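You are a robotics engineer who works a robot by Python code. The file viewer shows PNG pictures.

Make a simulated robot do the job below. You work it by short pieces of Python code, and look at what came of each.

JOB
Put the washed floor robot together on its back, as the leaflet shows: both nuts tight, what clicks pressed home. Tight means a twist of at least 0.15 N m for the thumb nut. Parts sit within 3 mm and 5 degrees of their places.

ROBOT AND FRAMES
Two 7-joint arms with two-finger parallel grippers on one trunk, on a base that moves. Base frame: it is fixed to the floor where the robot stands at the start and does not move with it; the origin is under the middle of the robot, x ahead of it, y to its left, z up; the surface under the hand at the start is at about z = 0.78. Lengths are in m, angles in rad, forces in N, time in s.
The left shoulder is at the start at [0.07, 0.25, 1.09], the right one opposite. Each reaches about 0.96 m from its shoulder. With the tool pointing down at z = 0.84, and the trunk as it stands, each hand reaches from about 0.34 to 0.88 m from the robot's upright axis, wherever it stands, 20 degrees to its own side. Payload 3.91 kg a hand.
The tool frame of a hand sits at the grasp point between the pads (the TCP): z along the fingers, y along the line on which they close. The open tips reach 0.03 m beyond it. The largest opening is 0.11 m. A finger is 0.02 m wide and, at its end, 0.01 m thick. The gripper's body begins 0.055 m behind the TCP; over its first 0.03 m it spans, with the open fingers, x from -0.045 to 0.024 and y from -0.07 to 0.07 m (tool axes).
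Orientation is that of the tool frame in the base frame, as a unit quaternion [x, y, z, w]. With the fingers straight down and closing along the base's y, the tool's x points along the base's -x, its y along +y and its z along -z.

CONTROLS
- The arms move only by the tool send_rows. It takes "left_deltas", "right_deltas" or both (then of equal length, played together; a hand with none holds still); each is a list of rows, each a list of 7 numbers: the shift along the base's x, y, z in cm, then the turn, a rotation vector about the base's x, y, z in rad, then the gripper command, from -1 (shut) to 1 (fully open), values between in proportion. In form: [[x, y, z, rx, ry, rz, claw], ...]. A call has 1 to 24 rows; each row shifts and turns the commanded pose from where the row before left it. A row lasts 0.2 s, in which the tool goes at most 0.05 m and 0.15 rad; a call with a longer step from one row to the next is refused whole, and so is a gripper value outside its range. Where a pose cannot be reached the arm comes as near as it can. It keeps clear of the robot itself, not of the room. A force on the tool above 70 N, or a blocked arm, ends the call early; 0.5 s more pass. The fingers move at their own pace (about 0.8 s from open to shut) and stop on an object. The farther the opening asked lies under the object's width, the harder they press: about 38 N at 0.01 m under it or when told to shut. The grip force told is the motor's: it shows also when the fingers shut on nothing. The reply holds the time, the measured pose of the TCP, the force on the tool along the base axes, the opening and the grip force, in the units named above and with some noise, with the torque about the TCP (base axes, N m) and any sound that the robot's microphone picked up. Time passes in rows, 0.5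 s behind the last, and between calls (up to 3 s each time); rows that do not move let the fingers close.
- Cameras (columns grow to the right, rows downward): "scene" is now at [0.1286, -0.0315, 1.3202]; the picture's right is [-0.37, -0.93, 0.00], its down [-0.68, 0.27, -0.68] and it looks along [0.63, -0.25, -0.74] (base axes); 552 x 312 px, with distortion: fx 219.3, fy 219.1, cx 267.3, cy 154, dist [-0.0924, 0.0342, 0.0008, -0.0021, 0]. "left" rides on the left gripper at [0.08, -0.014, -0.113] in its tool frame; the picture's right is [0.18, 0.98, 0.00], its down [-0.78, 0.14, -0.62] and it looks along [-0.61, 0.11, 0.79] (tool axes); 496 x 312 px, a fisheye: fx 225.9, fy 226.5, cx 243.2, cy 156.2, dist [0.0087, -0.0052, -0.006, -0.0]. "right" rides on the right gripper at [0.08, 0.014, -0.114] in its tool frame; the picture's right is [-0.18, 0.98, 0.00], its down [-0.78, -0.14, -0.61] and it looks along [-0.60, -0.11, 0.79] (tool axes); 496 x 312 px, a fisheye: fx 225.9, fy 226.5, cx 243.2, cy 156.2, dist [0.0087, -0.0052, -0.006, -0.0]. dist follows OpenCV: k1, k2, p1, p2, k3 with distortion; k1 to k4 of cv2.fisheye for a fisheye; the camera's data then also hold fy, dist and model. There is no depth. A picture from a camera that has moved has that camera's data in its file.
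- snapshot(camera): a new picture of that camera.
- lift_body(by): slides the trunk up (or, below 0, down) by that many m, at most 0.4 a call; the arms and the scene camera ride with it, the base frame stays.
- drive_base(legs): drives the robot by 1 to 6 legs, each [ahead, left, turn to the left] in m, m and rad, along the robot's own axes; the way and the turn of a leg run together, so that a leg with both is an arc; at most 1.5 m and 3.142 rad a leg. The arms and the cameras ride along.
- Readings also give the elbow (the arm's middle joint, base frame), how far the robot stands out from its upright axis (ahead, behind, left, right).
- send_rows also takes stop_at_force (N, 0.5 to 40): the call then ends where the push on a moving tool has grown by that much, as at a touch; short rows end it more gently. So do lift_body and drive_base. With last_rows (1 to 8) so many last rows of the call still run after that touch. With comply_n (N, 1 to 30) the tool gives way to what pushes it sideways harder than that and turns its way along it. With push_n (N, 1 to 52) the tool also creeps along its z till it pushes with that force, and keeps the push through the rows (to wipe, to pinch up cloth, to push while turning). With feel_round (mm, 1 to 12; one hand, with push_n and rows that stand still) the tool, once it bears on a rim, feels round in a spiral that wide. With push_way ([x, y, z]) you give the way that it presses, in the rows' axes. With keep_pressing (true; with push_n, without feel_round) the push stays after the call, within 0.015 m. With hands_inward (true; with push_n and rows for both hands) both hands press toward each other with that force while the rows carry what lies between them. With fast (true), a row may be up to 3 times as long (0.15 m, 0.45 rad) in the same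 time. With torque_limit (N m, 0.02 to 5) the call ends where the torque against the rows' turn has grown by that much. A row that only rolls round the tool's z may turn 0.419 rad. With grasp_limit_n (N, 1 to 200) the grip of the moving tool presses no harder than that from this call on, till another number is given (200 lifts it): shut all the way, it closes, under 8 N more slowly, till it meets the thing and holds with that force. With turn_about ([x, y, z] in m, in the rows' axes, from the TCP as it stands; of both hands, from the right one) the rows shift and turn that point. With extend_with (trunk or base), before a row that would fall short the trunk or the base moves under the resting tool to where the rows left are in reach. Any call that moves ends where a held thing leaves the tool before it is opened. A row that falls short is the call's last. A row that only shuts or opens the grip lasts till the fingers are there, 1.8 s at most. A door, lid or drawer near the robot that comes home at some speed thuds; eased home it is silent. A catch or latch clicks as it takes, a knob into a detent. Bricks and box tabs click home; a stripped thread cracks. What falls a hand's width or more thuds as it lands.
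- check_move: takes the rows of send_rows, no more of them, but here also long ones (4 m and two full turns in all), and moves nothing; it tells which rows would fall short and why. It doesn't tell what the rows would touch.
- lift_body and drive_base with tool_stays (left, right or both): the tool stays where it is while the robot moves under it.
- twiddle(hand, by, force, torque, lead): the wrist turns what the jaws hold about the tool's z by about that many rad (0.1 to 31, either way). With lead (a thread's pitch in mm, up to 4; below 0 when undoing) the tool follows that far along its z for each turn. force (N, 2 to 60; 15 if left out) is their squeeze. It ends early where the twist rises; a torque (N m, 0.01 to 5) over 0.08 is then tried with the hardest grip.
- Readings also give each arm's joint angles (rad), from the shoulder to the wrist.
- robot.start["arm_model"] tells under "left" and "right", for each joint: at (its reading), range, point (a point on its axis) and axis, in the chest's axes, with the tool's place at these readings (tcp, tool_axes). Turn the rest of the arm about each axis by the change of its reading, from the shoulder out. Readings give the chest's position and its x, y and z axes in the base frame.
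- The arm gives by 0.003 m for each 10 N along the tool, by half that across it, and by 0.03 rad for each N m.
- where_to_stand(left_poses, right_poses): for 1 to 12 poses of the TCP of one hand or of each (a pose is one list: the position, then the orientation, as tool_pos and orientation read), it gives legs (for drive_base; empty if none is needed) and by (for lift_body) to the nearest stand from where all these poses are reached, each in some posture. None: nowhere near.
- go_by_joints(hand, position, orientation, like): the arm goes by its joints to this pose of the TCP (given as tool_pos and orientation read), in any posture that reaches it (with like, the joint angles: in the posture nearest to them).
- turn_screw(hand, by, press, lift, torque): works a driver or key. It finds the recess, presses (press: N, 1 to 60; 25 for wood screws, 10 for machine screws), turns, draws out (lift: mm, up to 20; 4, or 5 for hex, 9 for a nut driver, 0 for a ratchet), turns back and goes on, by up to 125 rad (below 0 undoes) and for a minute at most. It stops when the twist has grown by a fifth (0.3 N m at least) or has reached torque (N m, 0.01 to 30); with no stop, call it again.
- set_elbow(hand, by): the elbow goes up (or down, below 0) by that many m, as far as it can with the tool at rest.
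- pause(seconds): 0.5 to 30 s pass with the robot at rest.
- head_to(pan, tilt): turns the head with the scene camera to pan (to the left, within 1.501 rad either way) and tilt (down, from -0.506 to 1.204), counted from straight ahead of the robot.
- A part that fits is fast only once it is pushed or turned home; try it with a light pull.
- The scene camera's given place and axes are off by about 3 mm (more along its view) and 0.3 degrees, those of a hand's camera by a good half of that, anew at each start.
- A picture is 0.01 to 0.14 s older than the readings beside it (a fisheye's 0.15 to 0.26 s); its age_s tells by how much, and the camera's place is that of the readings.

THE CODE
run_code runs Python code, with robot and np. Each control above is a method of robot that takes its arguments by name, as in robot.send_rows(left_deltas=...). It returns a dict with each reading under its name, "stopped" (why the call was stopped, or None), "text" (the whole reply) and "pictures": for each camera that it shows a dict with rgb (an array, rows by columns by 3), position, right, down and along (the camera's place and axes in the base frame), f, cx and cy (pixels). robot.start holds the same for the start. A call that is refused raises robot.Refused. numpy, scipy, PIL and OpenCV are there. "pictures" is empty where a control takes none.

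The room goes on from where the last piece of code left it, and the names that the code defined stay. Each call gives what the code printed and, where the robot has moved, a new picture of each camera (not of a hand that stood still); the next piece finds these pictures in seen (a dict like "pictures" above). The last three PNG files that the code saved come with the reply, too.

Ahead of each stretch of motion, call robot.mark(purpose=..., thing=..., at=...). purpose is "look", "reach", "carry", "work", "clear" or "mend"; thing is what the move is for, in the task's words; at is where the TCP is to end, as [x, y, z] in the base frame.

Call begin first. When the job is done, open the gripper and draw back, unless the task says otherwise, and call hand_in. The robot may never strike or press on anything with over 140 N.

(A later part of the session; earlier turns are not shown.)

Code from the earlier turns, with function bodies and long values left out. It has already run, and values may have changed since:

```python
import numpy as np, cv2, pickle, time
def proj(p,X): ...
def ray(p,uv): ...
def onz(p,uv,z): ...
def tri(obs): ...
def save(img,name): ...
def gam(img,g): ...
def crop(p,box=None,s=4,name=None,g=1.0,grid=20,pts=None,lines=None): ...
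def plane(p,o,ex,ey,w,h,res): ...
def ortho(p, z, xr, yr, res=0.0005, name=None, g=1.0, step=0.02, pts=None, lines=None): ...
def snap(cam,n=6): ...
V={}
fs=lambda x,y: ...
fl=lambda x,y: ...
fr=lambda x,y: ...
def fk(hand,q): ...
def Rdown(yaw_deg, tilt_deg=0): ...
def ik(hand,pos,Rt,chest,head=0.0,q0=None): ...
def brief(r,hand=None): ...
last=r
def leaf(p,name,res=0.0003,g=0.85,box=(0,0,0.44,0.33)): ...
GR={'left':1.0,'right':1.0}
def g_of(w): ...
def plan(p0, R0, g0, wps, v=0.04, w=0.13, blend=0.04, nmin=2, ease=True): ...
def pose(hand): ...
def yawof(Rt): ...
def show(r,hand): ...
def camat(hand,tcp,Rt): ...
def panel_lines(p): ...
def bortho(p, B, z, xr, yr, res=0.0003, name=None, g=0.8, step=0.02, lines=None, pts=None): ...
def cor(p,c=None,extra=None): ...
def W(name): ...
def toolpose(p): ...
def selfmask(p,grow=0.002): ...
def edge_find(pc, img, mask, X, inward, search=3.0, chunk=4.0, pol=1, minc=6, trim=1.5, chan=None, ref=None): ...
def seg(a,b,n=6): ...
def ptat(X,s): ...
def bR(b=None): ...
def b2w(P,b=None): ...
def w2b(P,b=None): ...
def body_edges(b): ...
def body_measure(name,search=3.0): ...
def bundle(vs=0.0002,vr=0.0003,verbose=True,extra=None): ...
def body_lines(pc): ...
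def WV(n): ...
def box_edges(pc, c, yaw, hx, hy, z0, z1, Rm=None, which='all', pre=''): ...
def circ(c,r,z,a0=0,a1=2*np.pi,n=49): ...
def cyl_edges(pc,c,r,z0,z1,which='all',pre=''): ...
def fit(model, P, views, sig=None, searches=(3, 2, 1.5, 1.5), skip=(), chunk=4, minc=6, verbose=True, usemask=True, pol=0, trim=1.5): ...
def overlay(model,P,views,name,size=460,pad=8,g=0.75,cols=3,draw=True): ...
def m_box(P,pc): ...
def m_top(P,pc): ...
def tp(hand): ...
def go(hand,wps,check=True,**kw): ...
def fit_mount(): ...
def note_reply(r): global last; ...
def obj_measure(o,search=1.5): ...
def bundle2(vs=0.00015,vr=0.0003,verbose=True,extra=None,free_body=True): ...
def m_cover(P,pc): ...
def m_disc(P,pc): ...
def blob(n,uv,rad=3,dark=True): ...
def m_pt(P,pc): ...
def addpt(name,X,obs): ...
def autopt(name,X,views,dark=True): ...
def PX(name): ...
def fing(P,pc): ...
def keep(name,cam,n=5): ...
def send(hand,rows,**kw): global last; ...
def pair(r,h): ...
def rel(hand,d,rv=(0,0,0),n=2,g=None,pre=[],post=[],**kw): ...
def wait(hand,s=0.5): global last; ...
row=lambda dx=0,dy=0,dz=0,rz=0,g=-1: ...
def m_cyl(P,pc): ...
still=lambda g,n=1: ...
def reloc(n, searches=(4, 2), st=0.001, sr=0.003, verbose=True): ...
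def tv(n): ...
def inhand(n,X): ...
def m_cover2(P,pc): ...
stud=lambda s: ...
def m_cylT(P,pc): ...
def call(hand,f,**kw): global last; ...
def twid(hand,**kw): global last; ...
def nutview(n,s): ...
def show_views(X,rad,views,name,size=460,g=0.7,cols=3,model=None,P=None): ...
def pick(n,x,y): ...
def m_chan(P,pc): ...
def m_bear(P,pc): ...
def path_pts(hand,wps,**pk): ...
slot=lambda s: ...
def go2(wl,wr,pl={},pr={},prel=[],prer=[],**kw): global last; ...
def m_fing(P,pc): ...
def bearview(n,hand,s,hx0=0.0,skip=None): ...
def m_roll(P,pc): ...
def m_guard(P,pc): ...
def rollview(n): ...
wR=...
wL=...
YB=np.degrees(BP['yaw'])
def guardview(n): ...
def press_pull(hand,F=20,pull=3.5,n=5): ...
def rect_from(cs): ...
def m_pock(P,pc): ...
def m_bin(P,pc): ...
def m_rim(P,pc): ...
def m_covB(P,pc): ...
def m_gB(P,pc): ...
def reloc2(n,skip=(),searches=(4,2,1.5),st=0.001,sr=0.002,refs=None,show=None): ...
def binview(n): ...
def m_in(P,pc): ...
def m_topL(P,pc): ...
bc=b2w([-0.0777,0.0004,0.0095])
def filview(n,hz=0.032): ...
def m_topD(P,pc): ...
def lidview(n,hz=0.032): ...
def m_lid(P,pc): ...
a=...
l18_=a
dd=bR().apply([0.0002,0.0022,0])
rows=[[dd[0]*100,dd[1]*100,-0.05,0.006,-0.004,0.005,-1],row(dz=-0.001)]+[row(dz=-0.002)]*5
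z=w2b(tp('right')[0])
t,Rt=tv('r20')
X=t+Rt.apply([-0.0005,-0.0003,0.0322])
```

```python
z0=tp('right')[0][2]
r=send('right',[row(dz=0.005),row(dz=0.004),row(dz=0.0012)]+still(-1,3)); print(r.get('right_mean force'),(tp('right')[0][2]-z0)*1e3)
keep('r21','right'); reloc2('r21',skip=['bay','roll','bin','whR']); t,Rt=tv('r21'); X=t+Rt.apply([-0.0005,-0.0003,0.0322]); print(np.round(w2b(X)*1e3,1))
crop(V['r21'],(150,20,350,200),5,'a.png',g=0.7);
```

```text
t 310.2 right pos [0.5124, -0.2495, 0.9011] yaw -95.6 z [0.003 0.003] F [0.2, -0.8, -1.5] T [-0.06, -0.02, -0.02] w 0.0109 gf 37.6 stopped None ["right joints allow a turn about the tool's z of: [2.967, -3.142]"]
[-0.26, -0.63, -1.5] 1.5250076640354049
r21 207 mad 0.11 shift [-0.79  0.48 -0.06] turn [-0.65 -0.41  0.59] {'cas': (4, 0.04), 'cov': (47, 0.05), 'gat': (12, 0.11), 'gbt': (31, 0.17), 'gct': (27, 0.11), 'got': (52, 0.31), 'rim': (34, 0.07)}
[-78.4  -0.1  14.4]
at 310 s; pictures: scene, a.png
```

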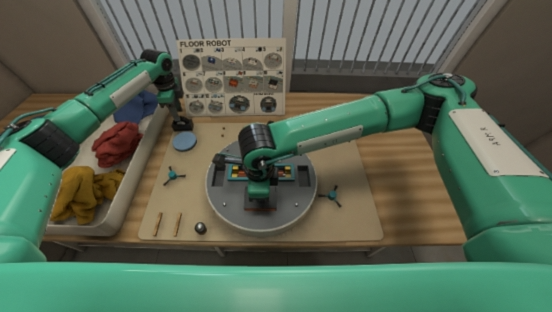

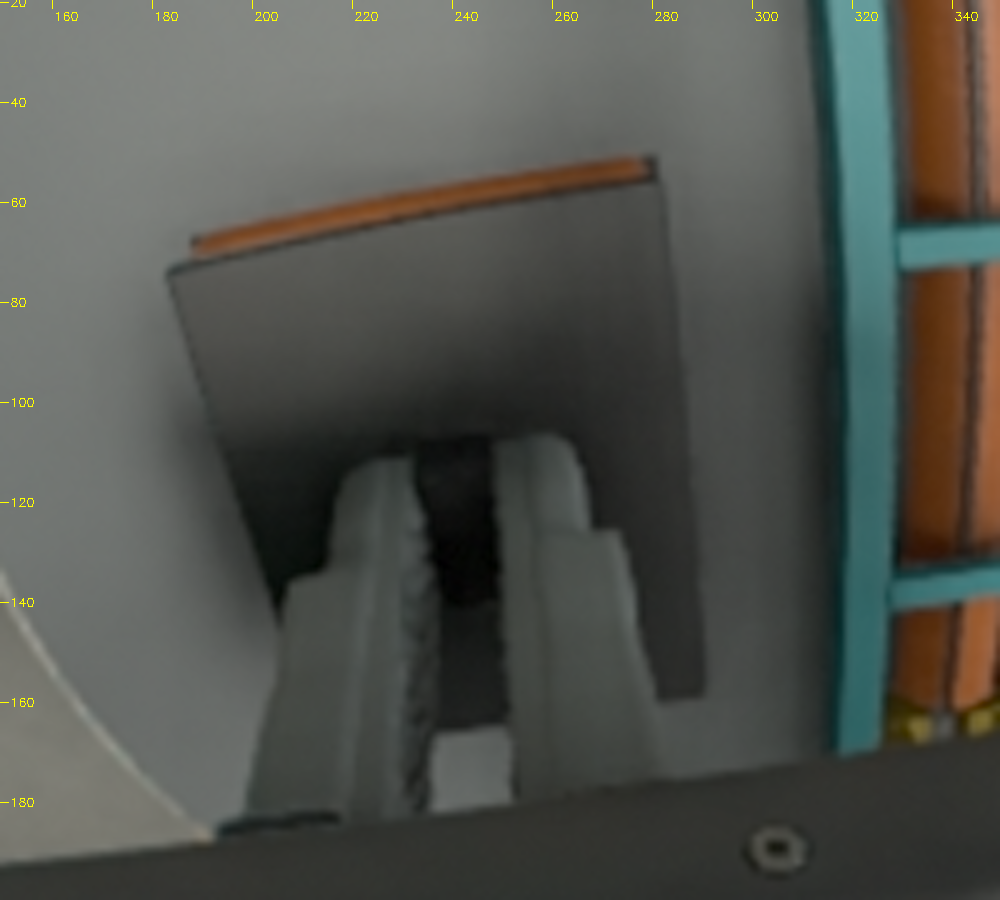

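```python
keep('s14','scene',8)
ims=[np.hstack([crop(V[n],(178,58,218,84),14,g=0.6,grid=0),crop(V[n],(248,44,288,70),14,g=0.6,grid=0)]) for n in ['r19','r20','r21']]
save(np.vstack(ims),'a.png')
for n in ['r19','r20','r21']:
    im=V[n]['rgb']; prof=np.mean([cv2.remap(im,np.full((1,24),u,np.float32),(np.arange(24)*0.5+56.0-(u-230)*0.185).astype(np.float32)[None],cv2.INTER_CUBIC)[0] for u in range(222,240)],0)
    print(n,'R',np.round(prof[:,0]).astype(int)); print('    B',np.round(prof[:,2]).astype(int))
```

```text
r19 R [79 81 82 83 82 81 81 84 90 95 98 95 85 70 54 45 46 53 59 61 61 60 59 59]
    B [75 73 69 62 50 38 26 19 16 18 23 27 28 25 22 24 34 47 55 57 57 56 56 55]
r20 R [77 78 79 81 81 81 81 82 85 89 91 89 80 65 51 43 45 53 58 60 60 59 59 58]
    B [74 73 71 67 59 48 36 26 20 19 22 25 26 23 21 24 34 46 54 56 56 56 55 54]
r21 R [76 78 79 79 77 77 78 82 87 92 94 91 81 66 51 43 44 52 57 59 59 58 58 57]
    B [72 70 65 56 45 33 23 17 15 18 22 25 26 23 21 23 33 45 53 55 55 54 54 53]
at 310 s; pictures: a.png
```

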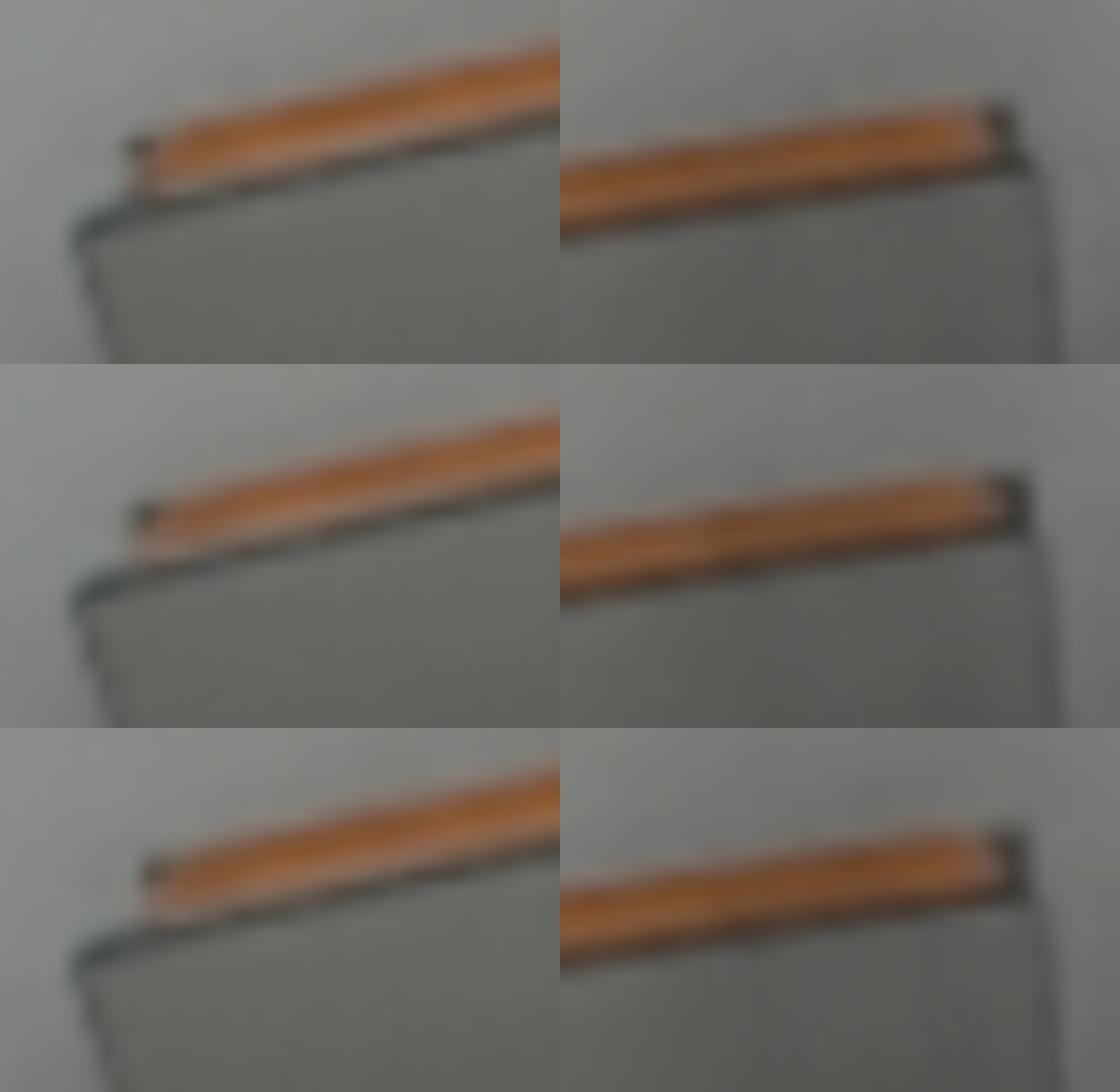

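```python
z0=tp('right')[0][2]
r=send('right',[row(dz=0.0025),row(dz=0.0025)]+still(-1,4),stop_at_force=5); print(r.get('right_mean force'),(tp('right')[0][2]-z0)*1e3)
keep('r22','right'); reloc2('r22',skip=['bay','roll','bin','whR']); t,Rt=tv('r22'); X=t+Rt.apply([-0.0005,-0.0003,0.0322]); print(np.round(w2b(X)*1e3,1))
crop(V['r22'],(150,20,350,200),5,'a.png',g=0.7); keep('s15','scene',6)
save(np.hstack([crop(V[n],(235,185,285,220),14,g=0.7,grid=0) for n in ['s13','s15']]),'b.png')
```

```text
t 311.6 right pos [0.512, -0.2501, 0.9072] yaw -95.7 z [0.001 0.001] F [0.0, -1.8, -1.4] T [-0.08, 0.03, -0.02] w 0.0109 gf 37.9 stopped None ["right joints allow a turn about the tool's z of: [2.967, -3.142]"]
[0.03, -1.97, -1.2] 5.071744811790069
r22 208 mad 0.11 shift [-1.46 -0.87 -0.02] turn [-0.56  0.74  0.41] {'cas': (4, 0.05), 'cov': (47, 0.05), 'gat': (14, 0.09), 'gbt': (31, 0.14), 'gct': (25, 0.11), 'got': (53, 0.29), 'rim': (34, 0.09)}
[-78.4  -0.   19.5]
at 312 s; pictures: scene, right, a.png, b.png
```

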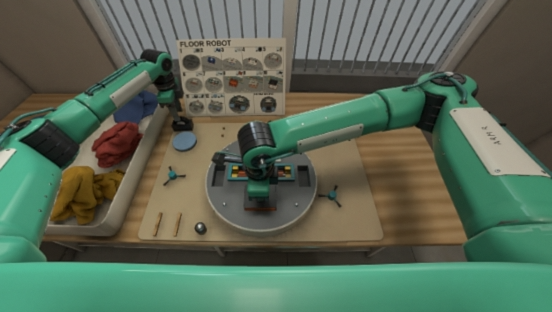

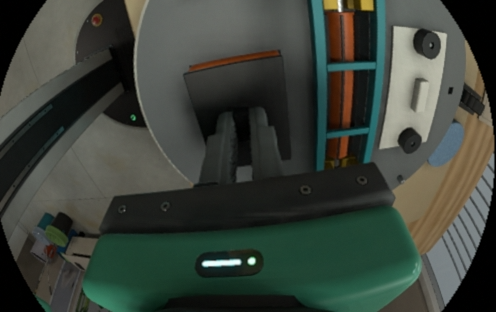

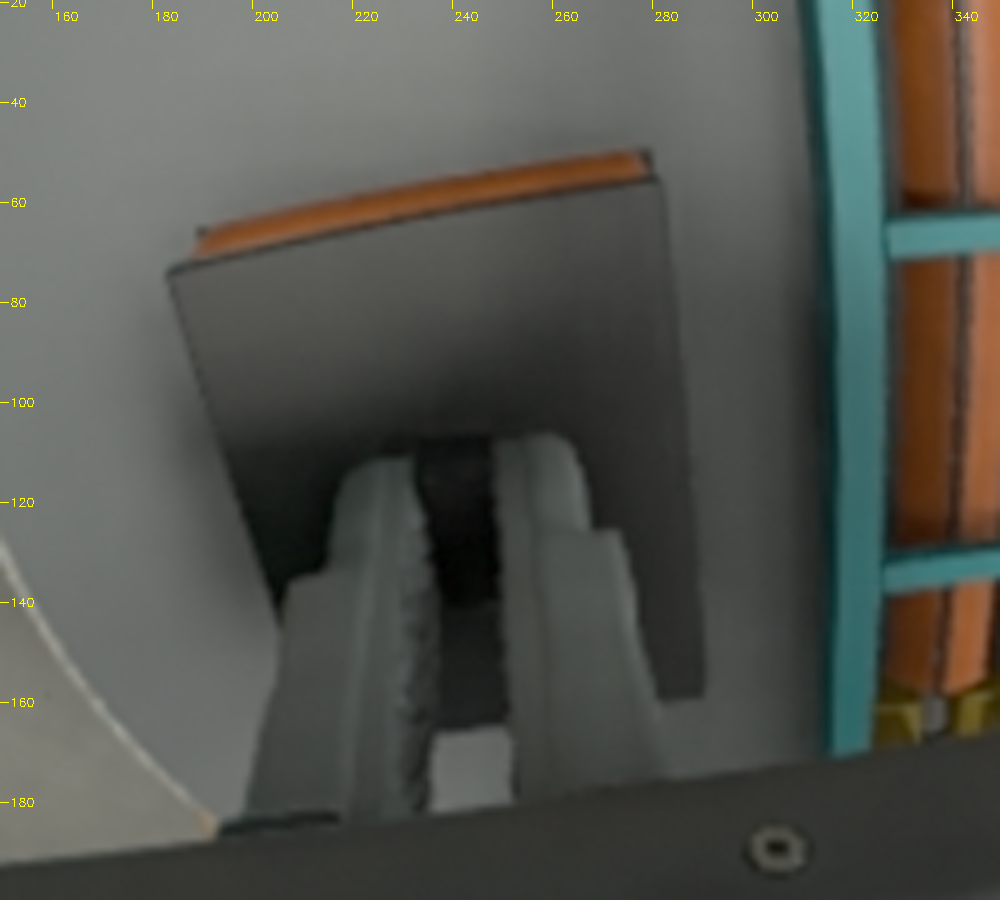

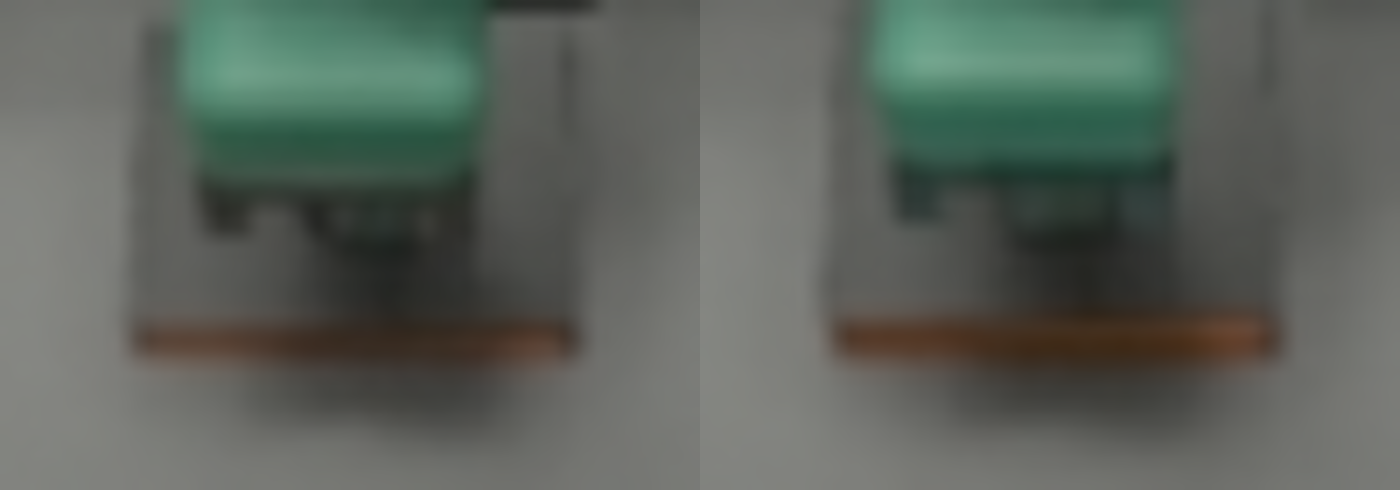

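```python
import inspect
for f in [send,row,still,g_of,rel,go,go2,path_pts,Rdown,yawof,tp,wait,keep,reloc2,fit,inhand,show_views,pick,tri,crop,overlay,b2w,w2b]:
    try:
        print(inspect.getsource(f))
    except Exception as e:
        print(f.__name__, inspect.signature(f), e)
print(tp('right'),tp('left'),GR)
```

```text
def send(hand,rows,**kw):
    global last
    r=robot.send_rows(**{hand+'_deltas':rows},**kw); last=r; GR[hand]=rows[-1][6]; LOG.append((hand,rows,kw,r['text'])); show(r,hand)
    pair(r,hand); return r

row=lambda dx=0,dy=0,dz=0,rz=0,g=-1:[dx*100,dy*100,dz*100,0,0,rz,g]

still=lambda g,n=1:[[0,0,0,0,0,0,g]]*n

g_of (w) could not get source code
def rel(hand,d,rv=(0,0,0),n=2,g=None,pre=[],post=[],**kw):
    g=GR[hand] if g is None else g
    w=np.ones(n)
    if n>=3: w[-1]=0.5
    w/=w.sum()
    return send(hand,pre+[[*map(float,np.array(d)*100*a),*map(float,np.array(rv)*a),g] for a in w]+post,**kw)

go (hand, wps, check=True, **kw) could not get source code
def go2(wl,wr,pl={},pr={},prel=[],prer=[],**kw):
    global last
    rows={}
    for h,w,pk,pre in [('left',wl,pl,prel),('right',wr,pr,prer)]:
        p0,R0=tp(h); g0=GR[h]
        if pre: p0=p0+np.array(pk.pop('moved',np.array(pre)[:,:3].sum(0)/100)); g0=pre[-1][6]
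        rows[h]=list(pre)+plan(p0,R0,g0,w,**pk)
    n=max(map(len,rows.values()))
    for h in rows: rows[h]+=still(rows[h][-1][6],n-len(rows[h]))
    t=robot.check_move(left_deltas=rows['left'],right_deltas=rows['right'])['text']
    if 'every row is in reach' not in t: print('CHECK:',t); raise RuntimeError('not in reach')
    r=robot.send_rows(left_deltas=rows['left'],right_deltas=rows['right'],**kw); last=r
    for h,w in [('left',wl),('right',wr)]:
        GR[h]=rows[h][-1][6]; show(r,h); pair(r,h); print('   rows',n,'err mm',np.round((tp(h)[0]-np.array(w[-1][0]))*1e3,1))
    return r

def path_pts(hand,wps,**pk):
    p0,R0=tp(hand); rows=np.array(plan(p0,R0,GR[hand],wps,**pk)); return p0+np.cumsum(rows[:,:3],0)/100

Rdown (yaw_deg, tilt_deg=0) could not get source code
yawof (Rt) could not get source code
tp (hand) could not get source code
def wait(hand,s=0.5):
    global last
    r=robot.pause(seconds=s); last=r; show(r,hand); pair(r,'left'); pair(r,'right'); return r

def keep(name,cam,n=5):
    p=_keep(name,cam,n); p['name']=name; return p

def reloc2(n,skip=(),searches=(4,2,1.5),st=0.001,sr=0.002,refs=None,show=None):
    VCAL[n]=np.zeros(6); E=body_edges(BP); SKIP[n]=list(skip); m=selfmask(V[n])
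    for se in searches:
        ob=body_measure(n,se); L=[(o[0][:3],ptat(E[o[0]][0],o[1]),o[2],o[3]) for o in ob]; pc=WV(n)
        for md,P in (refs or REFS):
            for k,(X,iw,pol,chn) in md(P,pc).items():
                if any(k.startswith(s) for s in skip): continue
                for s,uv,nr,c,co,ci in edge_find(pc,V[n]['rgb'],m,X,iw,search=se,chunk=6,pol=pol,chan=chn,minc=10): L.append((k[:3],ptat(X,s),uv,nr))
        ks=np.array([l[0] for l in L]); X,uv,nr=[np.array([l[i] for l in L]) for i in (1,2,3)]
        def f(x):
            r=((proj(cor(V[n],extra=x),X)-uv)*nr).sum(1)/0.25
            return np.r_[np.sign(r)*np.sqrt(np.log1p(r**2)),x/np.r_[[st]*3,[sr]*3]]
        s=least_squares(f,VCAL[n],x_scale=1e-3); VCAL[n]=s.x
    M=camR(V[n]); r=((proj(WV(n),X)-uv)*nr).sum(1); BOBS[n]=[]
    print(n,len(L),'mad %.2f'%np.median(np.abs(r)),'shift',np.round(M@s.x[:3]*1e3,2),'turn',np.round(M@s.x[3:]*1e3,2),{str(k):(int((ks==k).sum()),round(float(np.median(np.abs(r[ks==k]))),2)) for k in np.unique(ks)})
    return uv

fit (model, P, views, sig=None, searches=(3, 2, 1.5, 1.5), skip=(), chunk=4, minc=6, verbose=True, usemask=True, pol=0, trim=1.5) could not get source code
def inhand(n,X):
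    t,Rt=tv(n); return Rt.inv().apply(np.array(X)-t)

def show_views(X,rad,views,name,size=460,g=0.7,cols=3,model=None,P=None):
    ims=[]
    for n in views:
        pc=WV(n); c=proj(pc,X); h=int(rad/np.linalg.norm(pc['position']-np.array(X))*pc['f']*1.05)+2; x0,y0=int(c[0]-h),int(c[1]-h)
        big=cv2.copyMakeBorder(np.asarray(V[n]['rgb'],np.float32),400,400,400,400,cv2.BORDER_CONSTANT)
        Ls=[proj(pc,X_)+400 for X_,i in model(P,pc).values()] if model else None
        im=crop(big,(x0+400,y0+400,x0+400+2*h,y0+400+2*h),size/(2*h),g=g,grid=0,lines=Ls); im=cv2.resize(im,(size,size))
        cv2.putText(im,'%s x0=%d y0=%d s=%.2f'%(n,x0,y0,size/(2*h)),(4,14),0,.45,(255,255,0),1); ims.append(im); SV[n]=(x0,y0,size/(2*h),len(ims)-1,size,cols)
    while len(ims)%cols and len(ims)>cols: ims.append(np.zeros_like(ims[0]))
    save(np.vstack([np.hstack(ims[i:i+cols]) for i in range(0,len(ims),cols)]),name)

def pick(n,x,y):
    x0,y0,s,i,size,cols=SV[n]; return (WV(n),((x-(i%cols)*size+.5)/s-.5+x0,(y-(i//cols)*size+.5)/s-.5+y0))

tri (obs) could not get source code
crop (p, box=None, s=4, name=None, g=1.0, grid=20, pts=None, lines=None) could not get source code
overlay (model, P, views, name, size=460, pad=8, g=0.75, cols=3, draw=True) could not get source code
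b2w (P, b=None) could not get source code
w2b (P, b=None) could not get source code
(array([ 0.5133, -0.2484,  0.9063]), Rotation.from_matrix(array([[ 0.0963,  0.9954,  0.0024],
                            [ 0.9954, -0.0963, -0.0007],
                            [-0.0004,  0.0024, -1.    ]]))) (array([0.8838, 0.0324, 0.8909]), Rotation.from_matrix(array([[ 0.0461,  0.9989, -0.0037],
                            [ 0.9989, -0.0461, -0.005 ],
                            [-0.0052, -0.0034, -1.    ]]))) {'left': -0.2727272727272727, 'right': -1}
at 312 s; pictures: none, as the robot has not moved
```

```python
robot.mark(purpose='work',thing='bin with its lid',at=[0.513,-0.248,0.899])
r=send('right',[row(0,0.0002,-0.003),row(0,0,-0.003),row(0,0,-0.0025)],stop_at_force=6)
print(r['text'])
r=send('right',still(-1,6),push_n=32)
print(r['text'])
```

```text
t 312.5 right pos [0.5126, -0.2499, 0.8995] yaw -95.7 z [0.001 0.001] F [-1.1, -3.4, 0.9] T [-0.1, 0.05, -0.01] w 0.0109 gf 38.5 stopped None ["right joints allow a turn about the tool's z of: [2.967, -3.142]"]
t: 312.5
left_tool_pos: [0.8846, 0.0307, 0.8911]
left_orientation: [0.723, 0.691, -0.003, 0.0]
left_wrist_force: [0.2, -0.1, -0.8]
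left_torque: [0.02, 0.01, -0.03]
left_gripper_width: 0.0401
left_finger_force: 0.1
left_joint angles: [1.218, 0.606, -1.216, 1.054, 1.253, -1.55, -1.115]
left_elbow: [0.5471, 0.191, 1.0951]
right_tool_pos: [0.5126, -0.2499, 0.8995]
right_orientation: [0.741, 0.671, 0.001, 0.0]
right_wrist_force: [-1.1, -3.4, 0.9]
right_torque: [-0.1, 0.05, -0.01]
right_gripper_width: 0.0109
right_finger_force: 38.5
right_joint angles: [1.456, 0.281, -1.787, 2.039, -1.791, 1.401, 0.213]
right_elbow: [0.5286, -0.6132, 1.1587]
right joints allow a turn about the tool's z of: [2.967, -3.142]
trunk travel left (down, up): [-0.642, 0.298]
robot x, y, heading: [0.1095, -0.2279, -0.104]
stands out: [0.801, 0.29, 0.543, 0.41]
chest position: [0.1153, -0.2264, 1.2057]
chest axes: [[0.9947, -0.1022, -0.0044], [0.1022, 0.9948, -0.0006], [0.0045, 0.0001, 1.0]]
head pan, tilt: [0.0, 0.92]
t 313.8 right pos [0.5126, -0.25, 0.8991] yaw -95.6 z [0.004 0.004] F [-2.3, -6.9, 32.1] T [-0.11, 0.16, -0.03] w 0.0109 gf 37.8 stopped None ["right joints allow a turn about the tool's z of: [2.967, -3.142]"]
t: 313.8
left_tool_pos: [0.8836, 0.031, 0.8914]
left_orientation: [0.723, 0.691, -0.003, 0.001]
left_wrist_force: [0.2, 0.5, 0.0]
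left_mean force: [-0.06, 0.12, -0.21]
left_torque: [0.05, 0.03, 0.01]
left_gripper_width: 0.0401
left_finger_force: 0.2
left_joint angles: [1.218, 0.602, -1.216, 1.045, 1.253, -1.548, -1.119]
left_elbow: [0.5475, 0.192, 1.1002]
right_tool_pos: [0.5126, -0.25, 0.8991]
right_orientation: [0.741, 0.672, 0.003, 0.0]
right_wrist_force: [-2.3, -6.9, 32.1]
right_mean force: [-1.36, -6.13, 25.39]
right_torque: [-0.11, 0.16, -0.03]
right_gripper_width: 0.0109
right_finger_force: 37.8
right_joint angles: [1.452, 0.281, -1.785, 2.032, -1.794, 1.4, 0.206]
right_elbow: [0.528, -0.6149, 1.1558]
right joints allow a turn about the tool's z of: [2.967, -3.142]
trunk travel left (down, up): [-0.642, 0.298]
robot x, y, heading: [0.1094, -0.2279, -0.104]
stands out: [0.8, 0.29, 0.541, 0.411]
chest position: [0.1143, -0.2264, 1.207]
chest axes: [[0.9948, -0.1023, -0.0023], [0.1023, 0.9948, 0.0], [0.0023, -0.0002, 1.0]]
head pan, tilt: [0.0, 0.92]
at 314 s; pictures: scene, right
```

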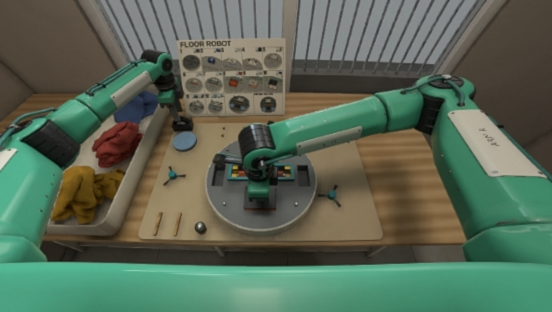

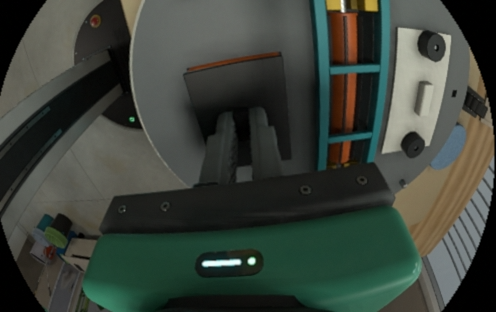

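```python
wR_=wR; print(wL,wR)
robot.mark(purpose='clear',thing='lid',at=[0.513,-0.25,0.94])
r=send('right',[row(0,0,0.007),row(0,0,0.0063),row(0,0,0,g=g_of(0.024))])
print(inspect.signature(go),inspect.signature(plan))
robot.mark(purpose='reach',thing='right wheel',at=[0.8115,-0.3078,0.891])
p,_=tp('right')
wps=[(p+[0,0,0.045],None,g_of(0.026)),(np.array([0.76,-0.297,0.95]),Rdown(-35),g_of(0.04)),(np.array([0.8115,-0.3078,0.893]),Rdown(-26),g_of(0.04))]
print(np.round(path_pts('right',wps),3))
go('right',wps)
wait('right')
keep('r23','right'); keep('l35','left'); keep('s16','scene')
```

```text
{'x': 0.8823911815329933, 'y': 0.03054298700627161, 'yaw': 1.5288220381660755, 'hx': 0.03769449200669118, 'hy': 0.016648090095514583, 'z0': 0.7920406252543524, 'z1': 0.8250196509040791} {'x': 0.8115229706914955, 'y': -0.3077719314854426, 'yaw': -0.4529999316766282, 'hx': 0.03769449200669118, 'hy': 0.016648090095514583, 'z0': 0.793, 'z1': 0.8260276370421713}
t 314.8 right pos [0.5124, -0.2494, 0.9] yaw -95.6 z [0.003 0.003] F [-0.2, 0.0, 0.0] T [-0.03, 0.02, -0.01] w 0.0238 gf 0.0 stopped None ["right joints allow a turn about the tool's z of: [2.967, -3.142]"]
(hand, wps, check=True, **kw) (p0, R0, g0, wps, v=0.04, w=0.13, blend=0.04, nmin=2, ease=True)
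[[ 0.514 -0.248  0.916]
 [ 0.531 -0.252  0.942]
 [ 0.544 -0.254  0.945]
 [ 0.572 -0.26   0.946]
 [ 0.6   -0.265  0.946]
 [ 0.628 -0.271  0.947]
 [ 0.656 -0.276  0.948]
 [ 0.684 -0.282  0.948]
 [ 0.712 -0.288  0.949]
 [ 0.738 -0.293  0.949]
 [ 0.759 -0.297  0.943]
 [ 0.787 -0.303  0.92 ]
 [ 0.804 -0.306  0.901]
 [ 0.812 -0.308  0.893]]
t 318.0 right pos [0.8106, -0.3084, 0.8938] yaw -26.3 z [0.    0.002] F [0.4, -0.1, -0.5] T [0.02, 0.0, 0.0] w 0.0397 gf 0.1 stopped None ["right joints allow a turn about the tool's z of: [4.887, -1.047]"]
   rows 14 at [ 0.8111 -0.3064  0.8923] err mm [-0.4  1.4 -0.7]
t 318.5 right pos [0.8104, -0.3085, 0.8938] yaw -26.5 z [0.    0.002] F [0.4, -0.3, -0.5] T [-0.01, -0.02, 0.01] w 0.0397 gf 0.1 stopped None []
at 319 s; pictures: scene, right
```

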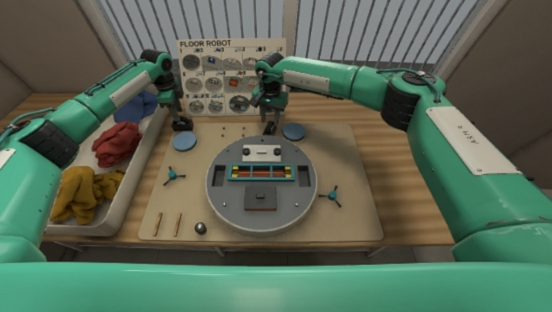

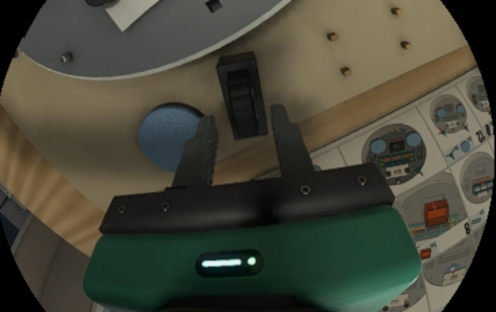

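```python
crop(V['r23'],(190,30,330,170),6,'a.png',g=0.55,grid=0)
crop(V['l35'],(170,30,330,190),6,'b.png',g=0.55,grid=0)
crop(V['r23'],(340,80,496,230),6,'c.png',g=0.9,grid=0)
```

```text
at 319 s; pictures: a.png, b.png, c.png
```

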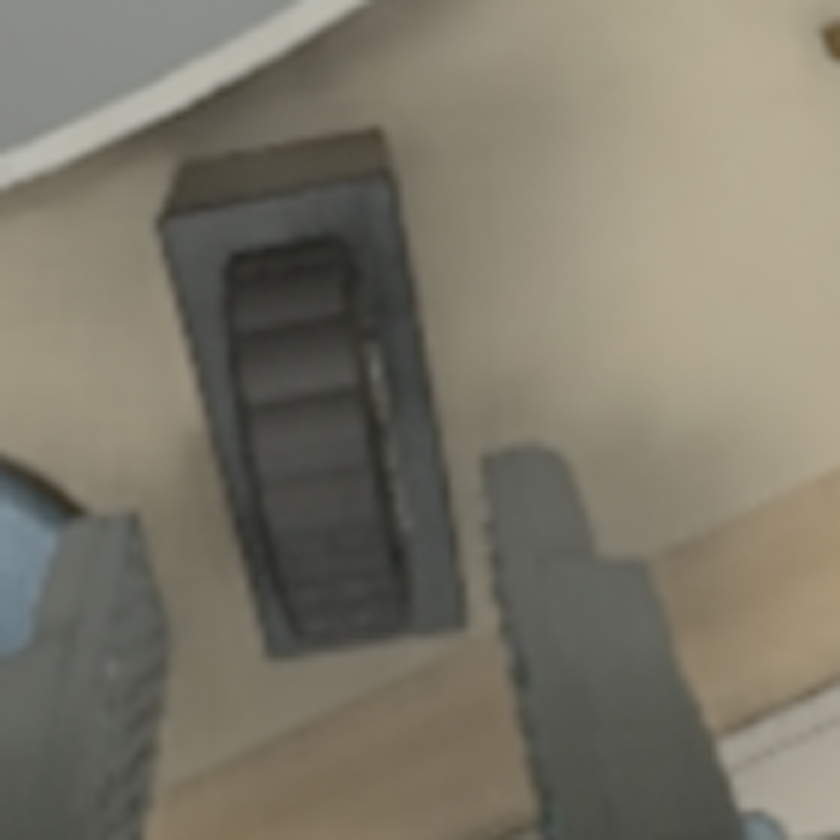

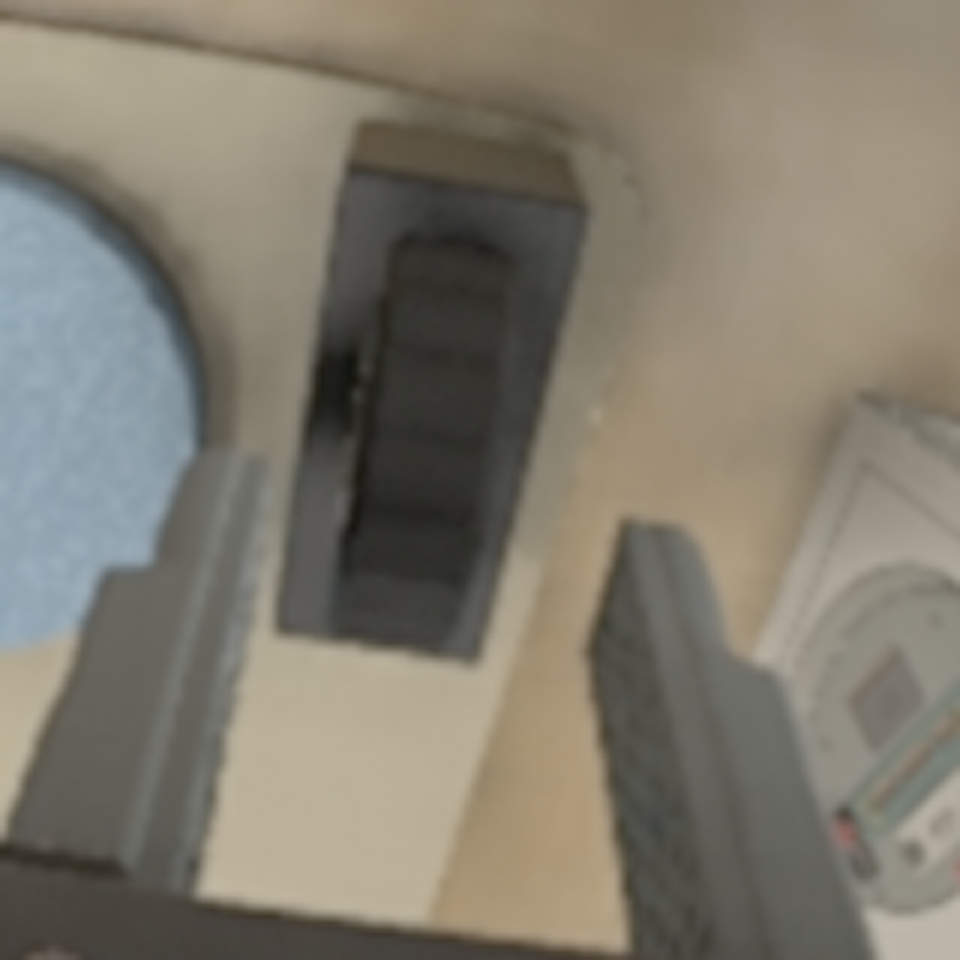

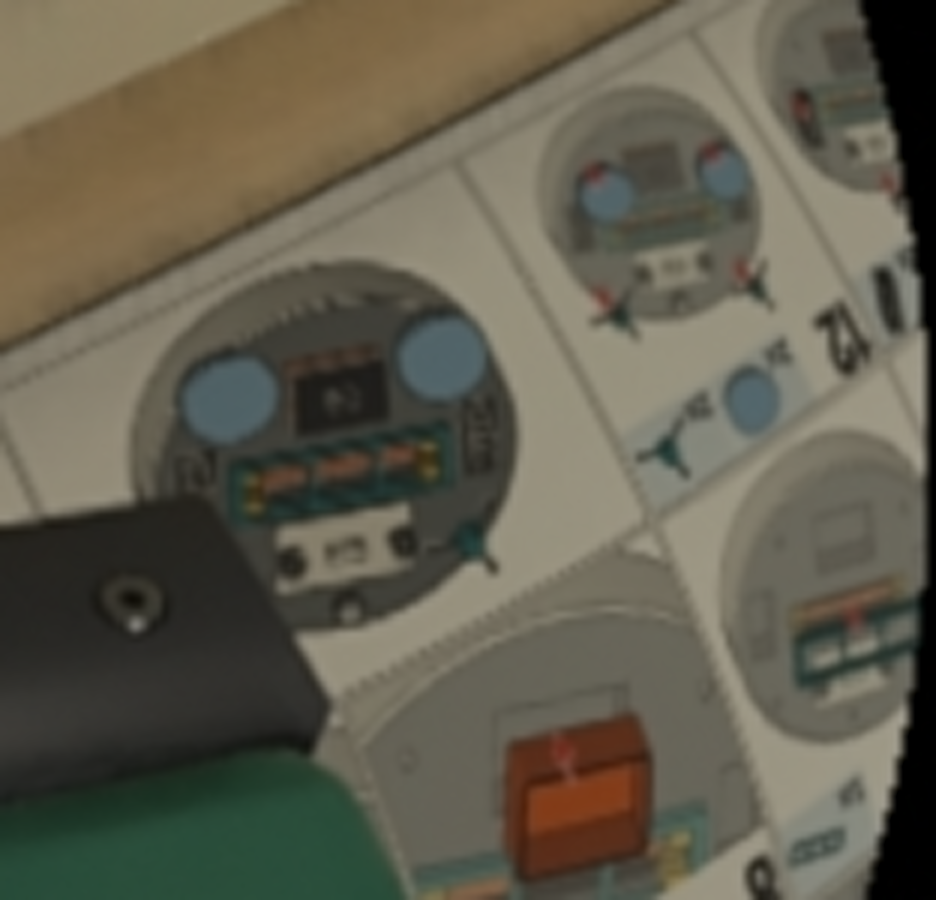

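```python
def vis(X,minang=None,maxd=0.45,names=None):
    out=[]
    for n in (names or V):
        try: pc=WV(n)
        except Exception as e: continue
        d=np.array(X)-pc['position']; 
        if d@pc['along']<0.02: continue
        uv=proj(pc,np.array(X)); H,W=V[n]['rgb'].shape[:2]
        if 8<uv[0]<W-8 and 8<uv[1]<H-8 and np.linalg.norm(d)<maxd:
            try:
                m=selfmask(V[n]); ok=bool(m[int(uv[1]),int(uv[0])])
            except Exception as e: ok=None
            out.append((n,round(float(np.linalg.norm(d)),3),ok,int(np.degrees(np.arccos(-d[2]/np.linalg.norm(d))))))
    return out
print(vis([wL['x'],wL['y'],0.835])); print(vis([wR['x'],wR['y'],0.835]))
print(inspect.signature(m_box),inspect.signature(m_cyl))
```

```text
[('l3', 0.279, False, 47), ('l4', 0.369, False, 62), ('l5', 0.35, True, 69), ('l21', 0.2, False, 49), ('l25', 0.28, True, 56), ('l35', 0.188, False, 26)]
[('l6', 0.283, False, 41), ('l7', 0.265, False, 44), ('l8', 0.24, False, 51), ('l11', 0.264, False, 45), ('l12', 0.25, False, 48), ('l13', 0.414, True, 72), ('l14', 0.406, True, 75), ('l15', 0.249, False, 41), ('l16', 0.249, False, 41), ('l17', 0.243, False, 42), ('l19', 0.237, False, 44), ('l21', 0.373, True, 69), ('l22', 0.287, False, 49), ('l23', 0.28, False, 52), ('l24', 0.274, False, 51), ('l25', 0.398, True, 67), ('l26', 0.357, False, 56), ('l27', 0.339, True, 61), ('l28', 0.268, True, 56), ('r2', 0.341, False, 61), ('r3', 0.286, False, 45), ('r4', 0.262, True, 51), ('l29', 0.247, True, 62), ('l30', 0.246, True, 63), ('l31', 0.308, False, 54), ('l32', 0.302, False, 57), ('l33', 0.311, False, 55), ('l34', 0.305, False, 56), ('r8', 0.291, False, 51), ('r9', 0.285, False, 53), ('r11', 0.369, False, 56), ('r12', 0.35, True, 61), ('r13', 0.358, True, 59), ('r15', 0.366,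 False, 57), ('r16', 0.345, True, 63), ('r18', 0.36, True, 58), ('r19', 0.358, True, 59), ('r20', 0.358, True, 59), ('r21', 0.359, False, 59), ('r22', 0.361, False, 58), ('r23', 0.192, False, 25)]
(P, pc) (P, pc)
at 319 s; pictures: none, as the robot has not moved
```

```python
show_views([wL['x'],wL['y'],0.825],0.05,['l3','l21','l4'],'a.png',size=500,g=0.55)
show_views([wR['x'],wR['y'],0.825],0.05,['l6','l8','l12','l17','r3','r8'],'b.png',size=460,g=0.55)
```

```text
at 319 s; pictures: a.png, b.png
```

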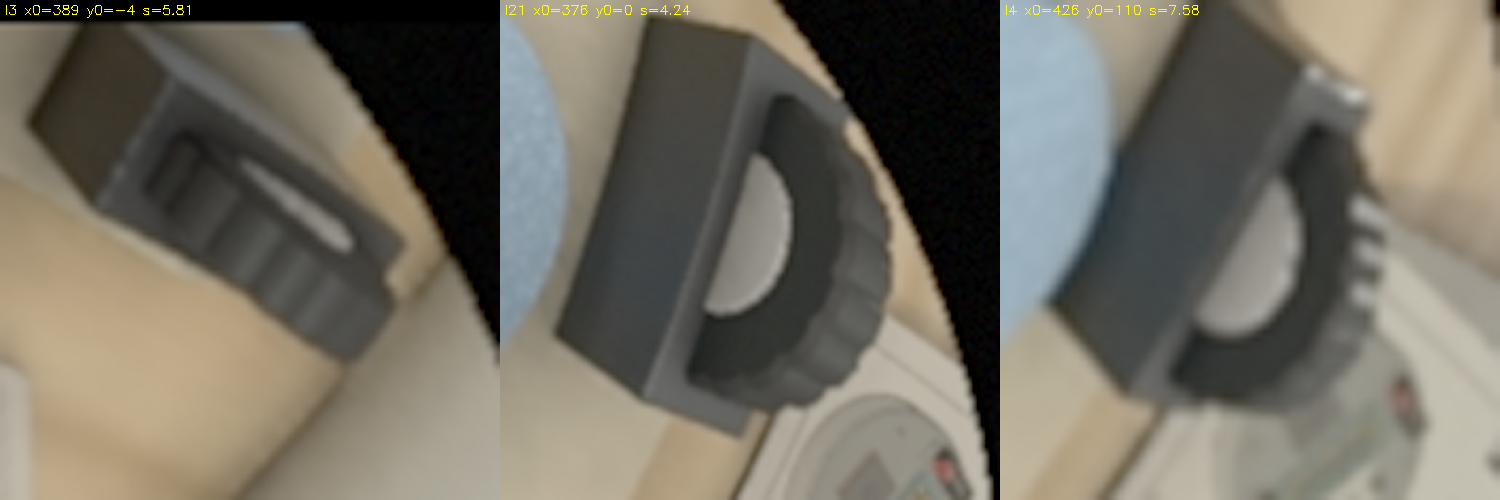

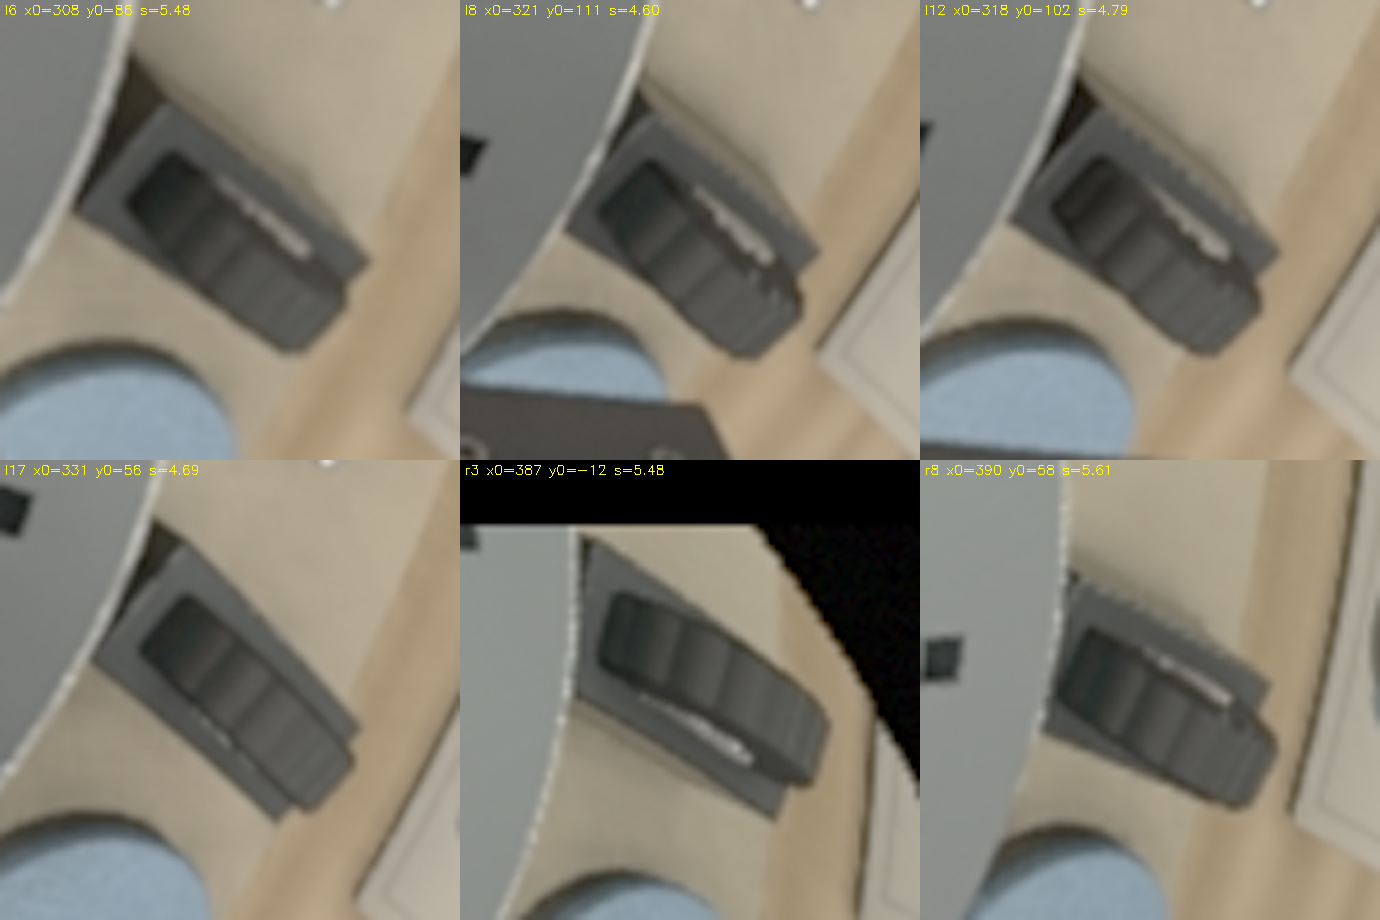

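```python
for n,w in [('l35',wL),('r23',wR)]:
    P=dict(w)
    out=fit(m_box,P,[n],sig=dict(x=0.003,y=0.003,yaw=0.05,z1=0.0005,z0=0.0005))
    print(out if not isinstance(out,tuple) else out[0])
```

```text
{'x': '880.8±0.1', 'y': '32.1±0.1', 'yaw': '87.27±0.15', 'z1': '825.3±0.2', 'z0': '792.5±0.4'}
{'x': 0.8807909523981958, 'y': 0.032141674618005274, 'yaw': 1.5231895916775258, 'hx': 0.03769449200669118, 'hy': 0.016648090095514583, 'z0': 0.7924747097780004, 'z1': 0.8253330098315791}
{'x': '813.4±0.1', 'y': '-306.9±0.1', 'yaw': '-25.80±0.15', 'z1': '826.4±0.3', 'z0': '792.4±0.4'}
{'x': 0.813410658652893, 'y': -0.3069073046818398, 'yaw': -0.45022937640765937, 'hx': 0.03769449200669118, 'hy': 0.016648090095514583, 'z0': 0.7923584950457598, 'z1': 0.826429246470698}
at 319 s; pictures: none, as the robot has not moved
```

```python
WH={}
ims=[]
for n,w,h in [('l35',wL,'left'),('r23',wR,'right')]:
    P=fit(m_box,dict(w),[n],sig=dict(x=0.003,y=0.003,yaw=0.05,z1=0.0005,z0=0.0005,hx=0.0005,hy=0.0005))
    if isinstance(P,tuple): P=P[0]
    WH[h]=P; t,Rt=tv(n)
    print(h,t,yawof(Rt),np.round(Rt.apply([0,0,1]),4),'inhand',np.round(inhand(n,[P['x'],P['y'],P['z1']])*1e3,1),np.degrees(P['yaw']))
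    overlay(m_box,P,[n],h+'.png',size=700)
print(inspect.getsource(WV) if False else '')
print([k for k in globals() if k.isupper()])
```

```text
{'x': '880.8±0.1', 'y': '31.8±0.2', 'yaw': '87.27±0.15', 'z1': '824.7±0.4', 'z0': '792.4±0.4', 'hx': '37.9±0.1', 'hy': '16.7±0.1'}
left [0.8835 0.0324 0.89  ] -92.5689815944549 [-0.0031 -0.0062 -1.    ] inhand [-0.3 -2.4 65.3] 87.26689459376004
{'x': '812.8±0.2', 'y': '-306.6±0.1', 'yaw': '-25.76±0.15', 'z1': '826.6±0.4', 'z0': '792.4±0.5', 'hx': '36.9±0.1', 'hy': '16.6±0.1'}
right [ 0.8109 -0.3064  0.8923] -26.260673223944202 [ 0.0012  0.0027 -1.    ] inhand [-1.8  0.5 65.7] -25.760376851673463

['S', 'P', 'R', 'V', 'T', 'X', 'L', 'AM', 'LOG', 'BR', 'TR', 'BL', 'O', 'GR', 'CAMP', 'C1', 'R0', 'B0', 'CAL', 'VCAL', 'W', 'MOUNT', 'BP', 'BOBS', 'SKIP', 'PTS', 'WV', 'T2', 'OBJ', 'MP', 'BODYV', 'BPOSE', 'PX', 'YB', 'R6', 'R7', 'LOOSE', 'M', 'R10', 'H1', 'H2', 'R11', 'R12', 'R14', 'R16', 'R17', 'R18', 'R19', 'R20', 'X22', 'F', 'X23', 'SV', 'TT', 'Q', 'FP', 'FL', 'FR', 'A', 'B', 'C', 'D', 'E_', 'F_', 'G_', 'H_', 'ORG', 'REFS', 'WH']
at 319 s; pictures: left.png, right.png
```

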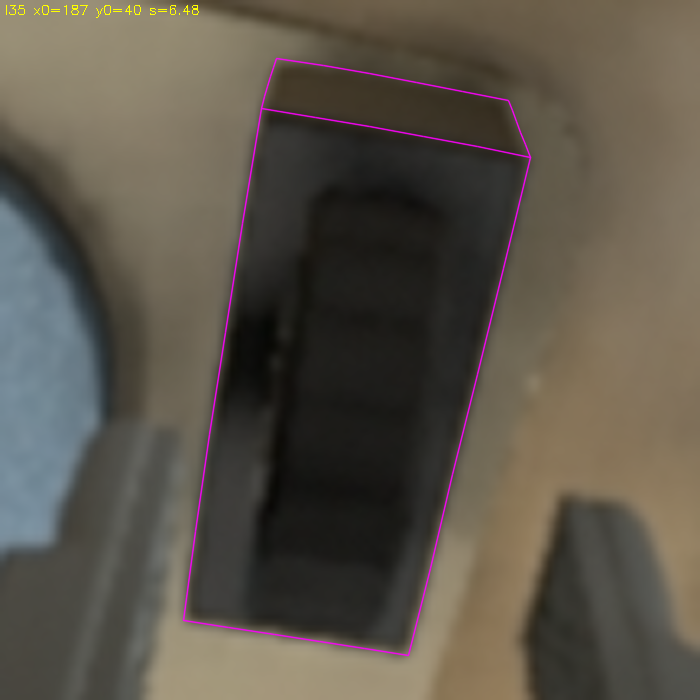

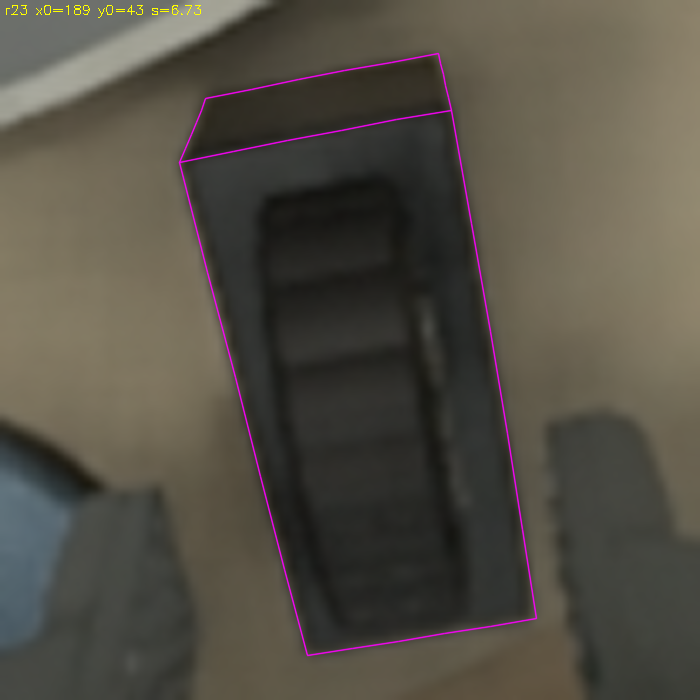

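```python
def both(dl,dr,rl=(0,0,0),rr=(0,0,0),n=3,gl=None,gr=None,postl=[],postr=[],**kw):
    global last
    w=np.ones(n)
    if n>=3: w[-1]=0.5
    w/=w.sum()
    gl=GR['left'] if gl is None else gl; gr=GR['right'] if gr is None else gr
    L_=[[*map(float,np.array(dl)*100*a),*map(float,np.array(rl)*a),gl] for a in w]+postl
    R_=[[*map(float,np.array(dr)*100*a),*map(float,np.array(rr)*a),gr] for a in w]+postr
    r=robot.send_rows(left_deltas=L_,right_deltas=R_,**kw); last=r
    GR['left']=L_[-1][6]; GR['right']=R_[-1][6]
    for h in ('left','right'): show(r,h); pair(r,h)
    return r
robot.mark(purpose='reach',thing='both wheels',at=[0.881,0.032,0.860])
r=both([-0.0026,-0.0004,-0.0305],[0.0021,-0.0003,-0.031],rr=(0,0,0.008),gl=g_of(0.032),gr=g_of(0.032),postl=still(-1,2),postr=still(-1,2))
keep('l36','left'); keep('r24','right')
```

```text
t 320.8 left pos [0.8807, 0.0312, 0.8592] yaw -92.6 z [-0.006 -0.008] F [-0.3, 0.8, 0.3] T [-0.01, 0.01, 0.01] w 0.0174 gf 37.9 stopped None ["left joints allow a turn about the tool's z of: [1.745, -4.189]", "right joints allow a turn about the tool's z of: [4.887, -1.047]"]
t 320.8 right pos [0.8112, -0.3093, 0.8609] yaw -25.9 z [-0.    -0.002] F [1.2, -0.8, 0.1] T [0.0, 0.0, 0.0] w 0.0174 gf 37.9 stopped None ["left joints allow a turn about the tool's z of: [1.745, -4.189]", "right joints allow a turn about the tool's z of: [4.887, -1.047]"]
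at 321 s; pictures: scene, right, left
```

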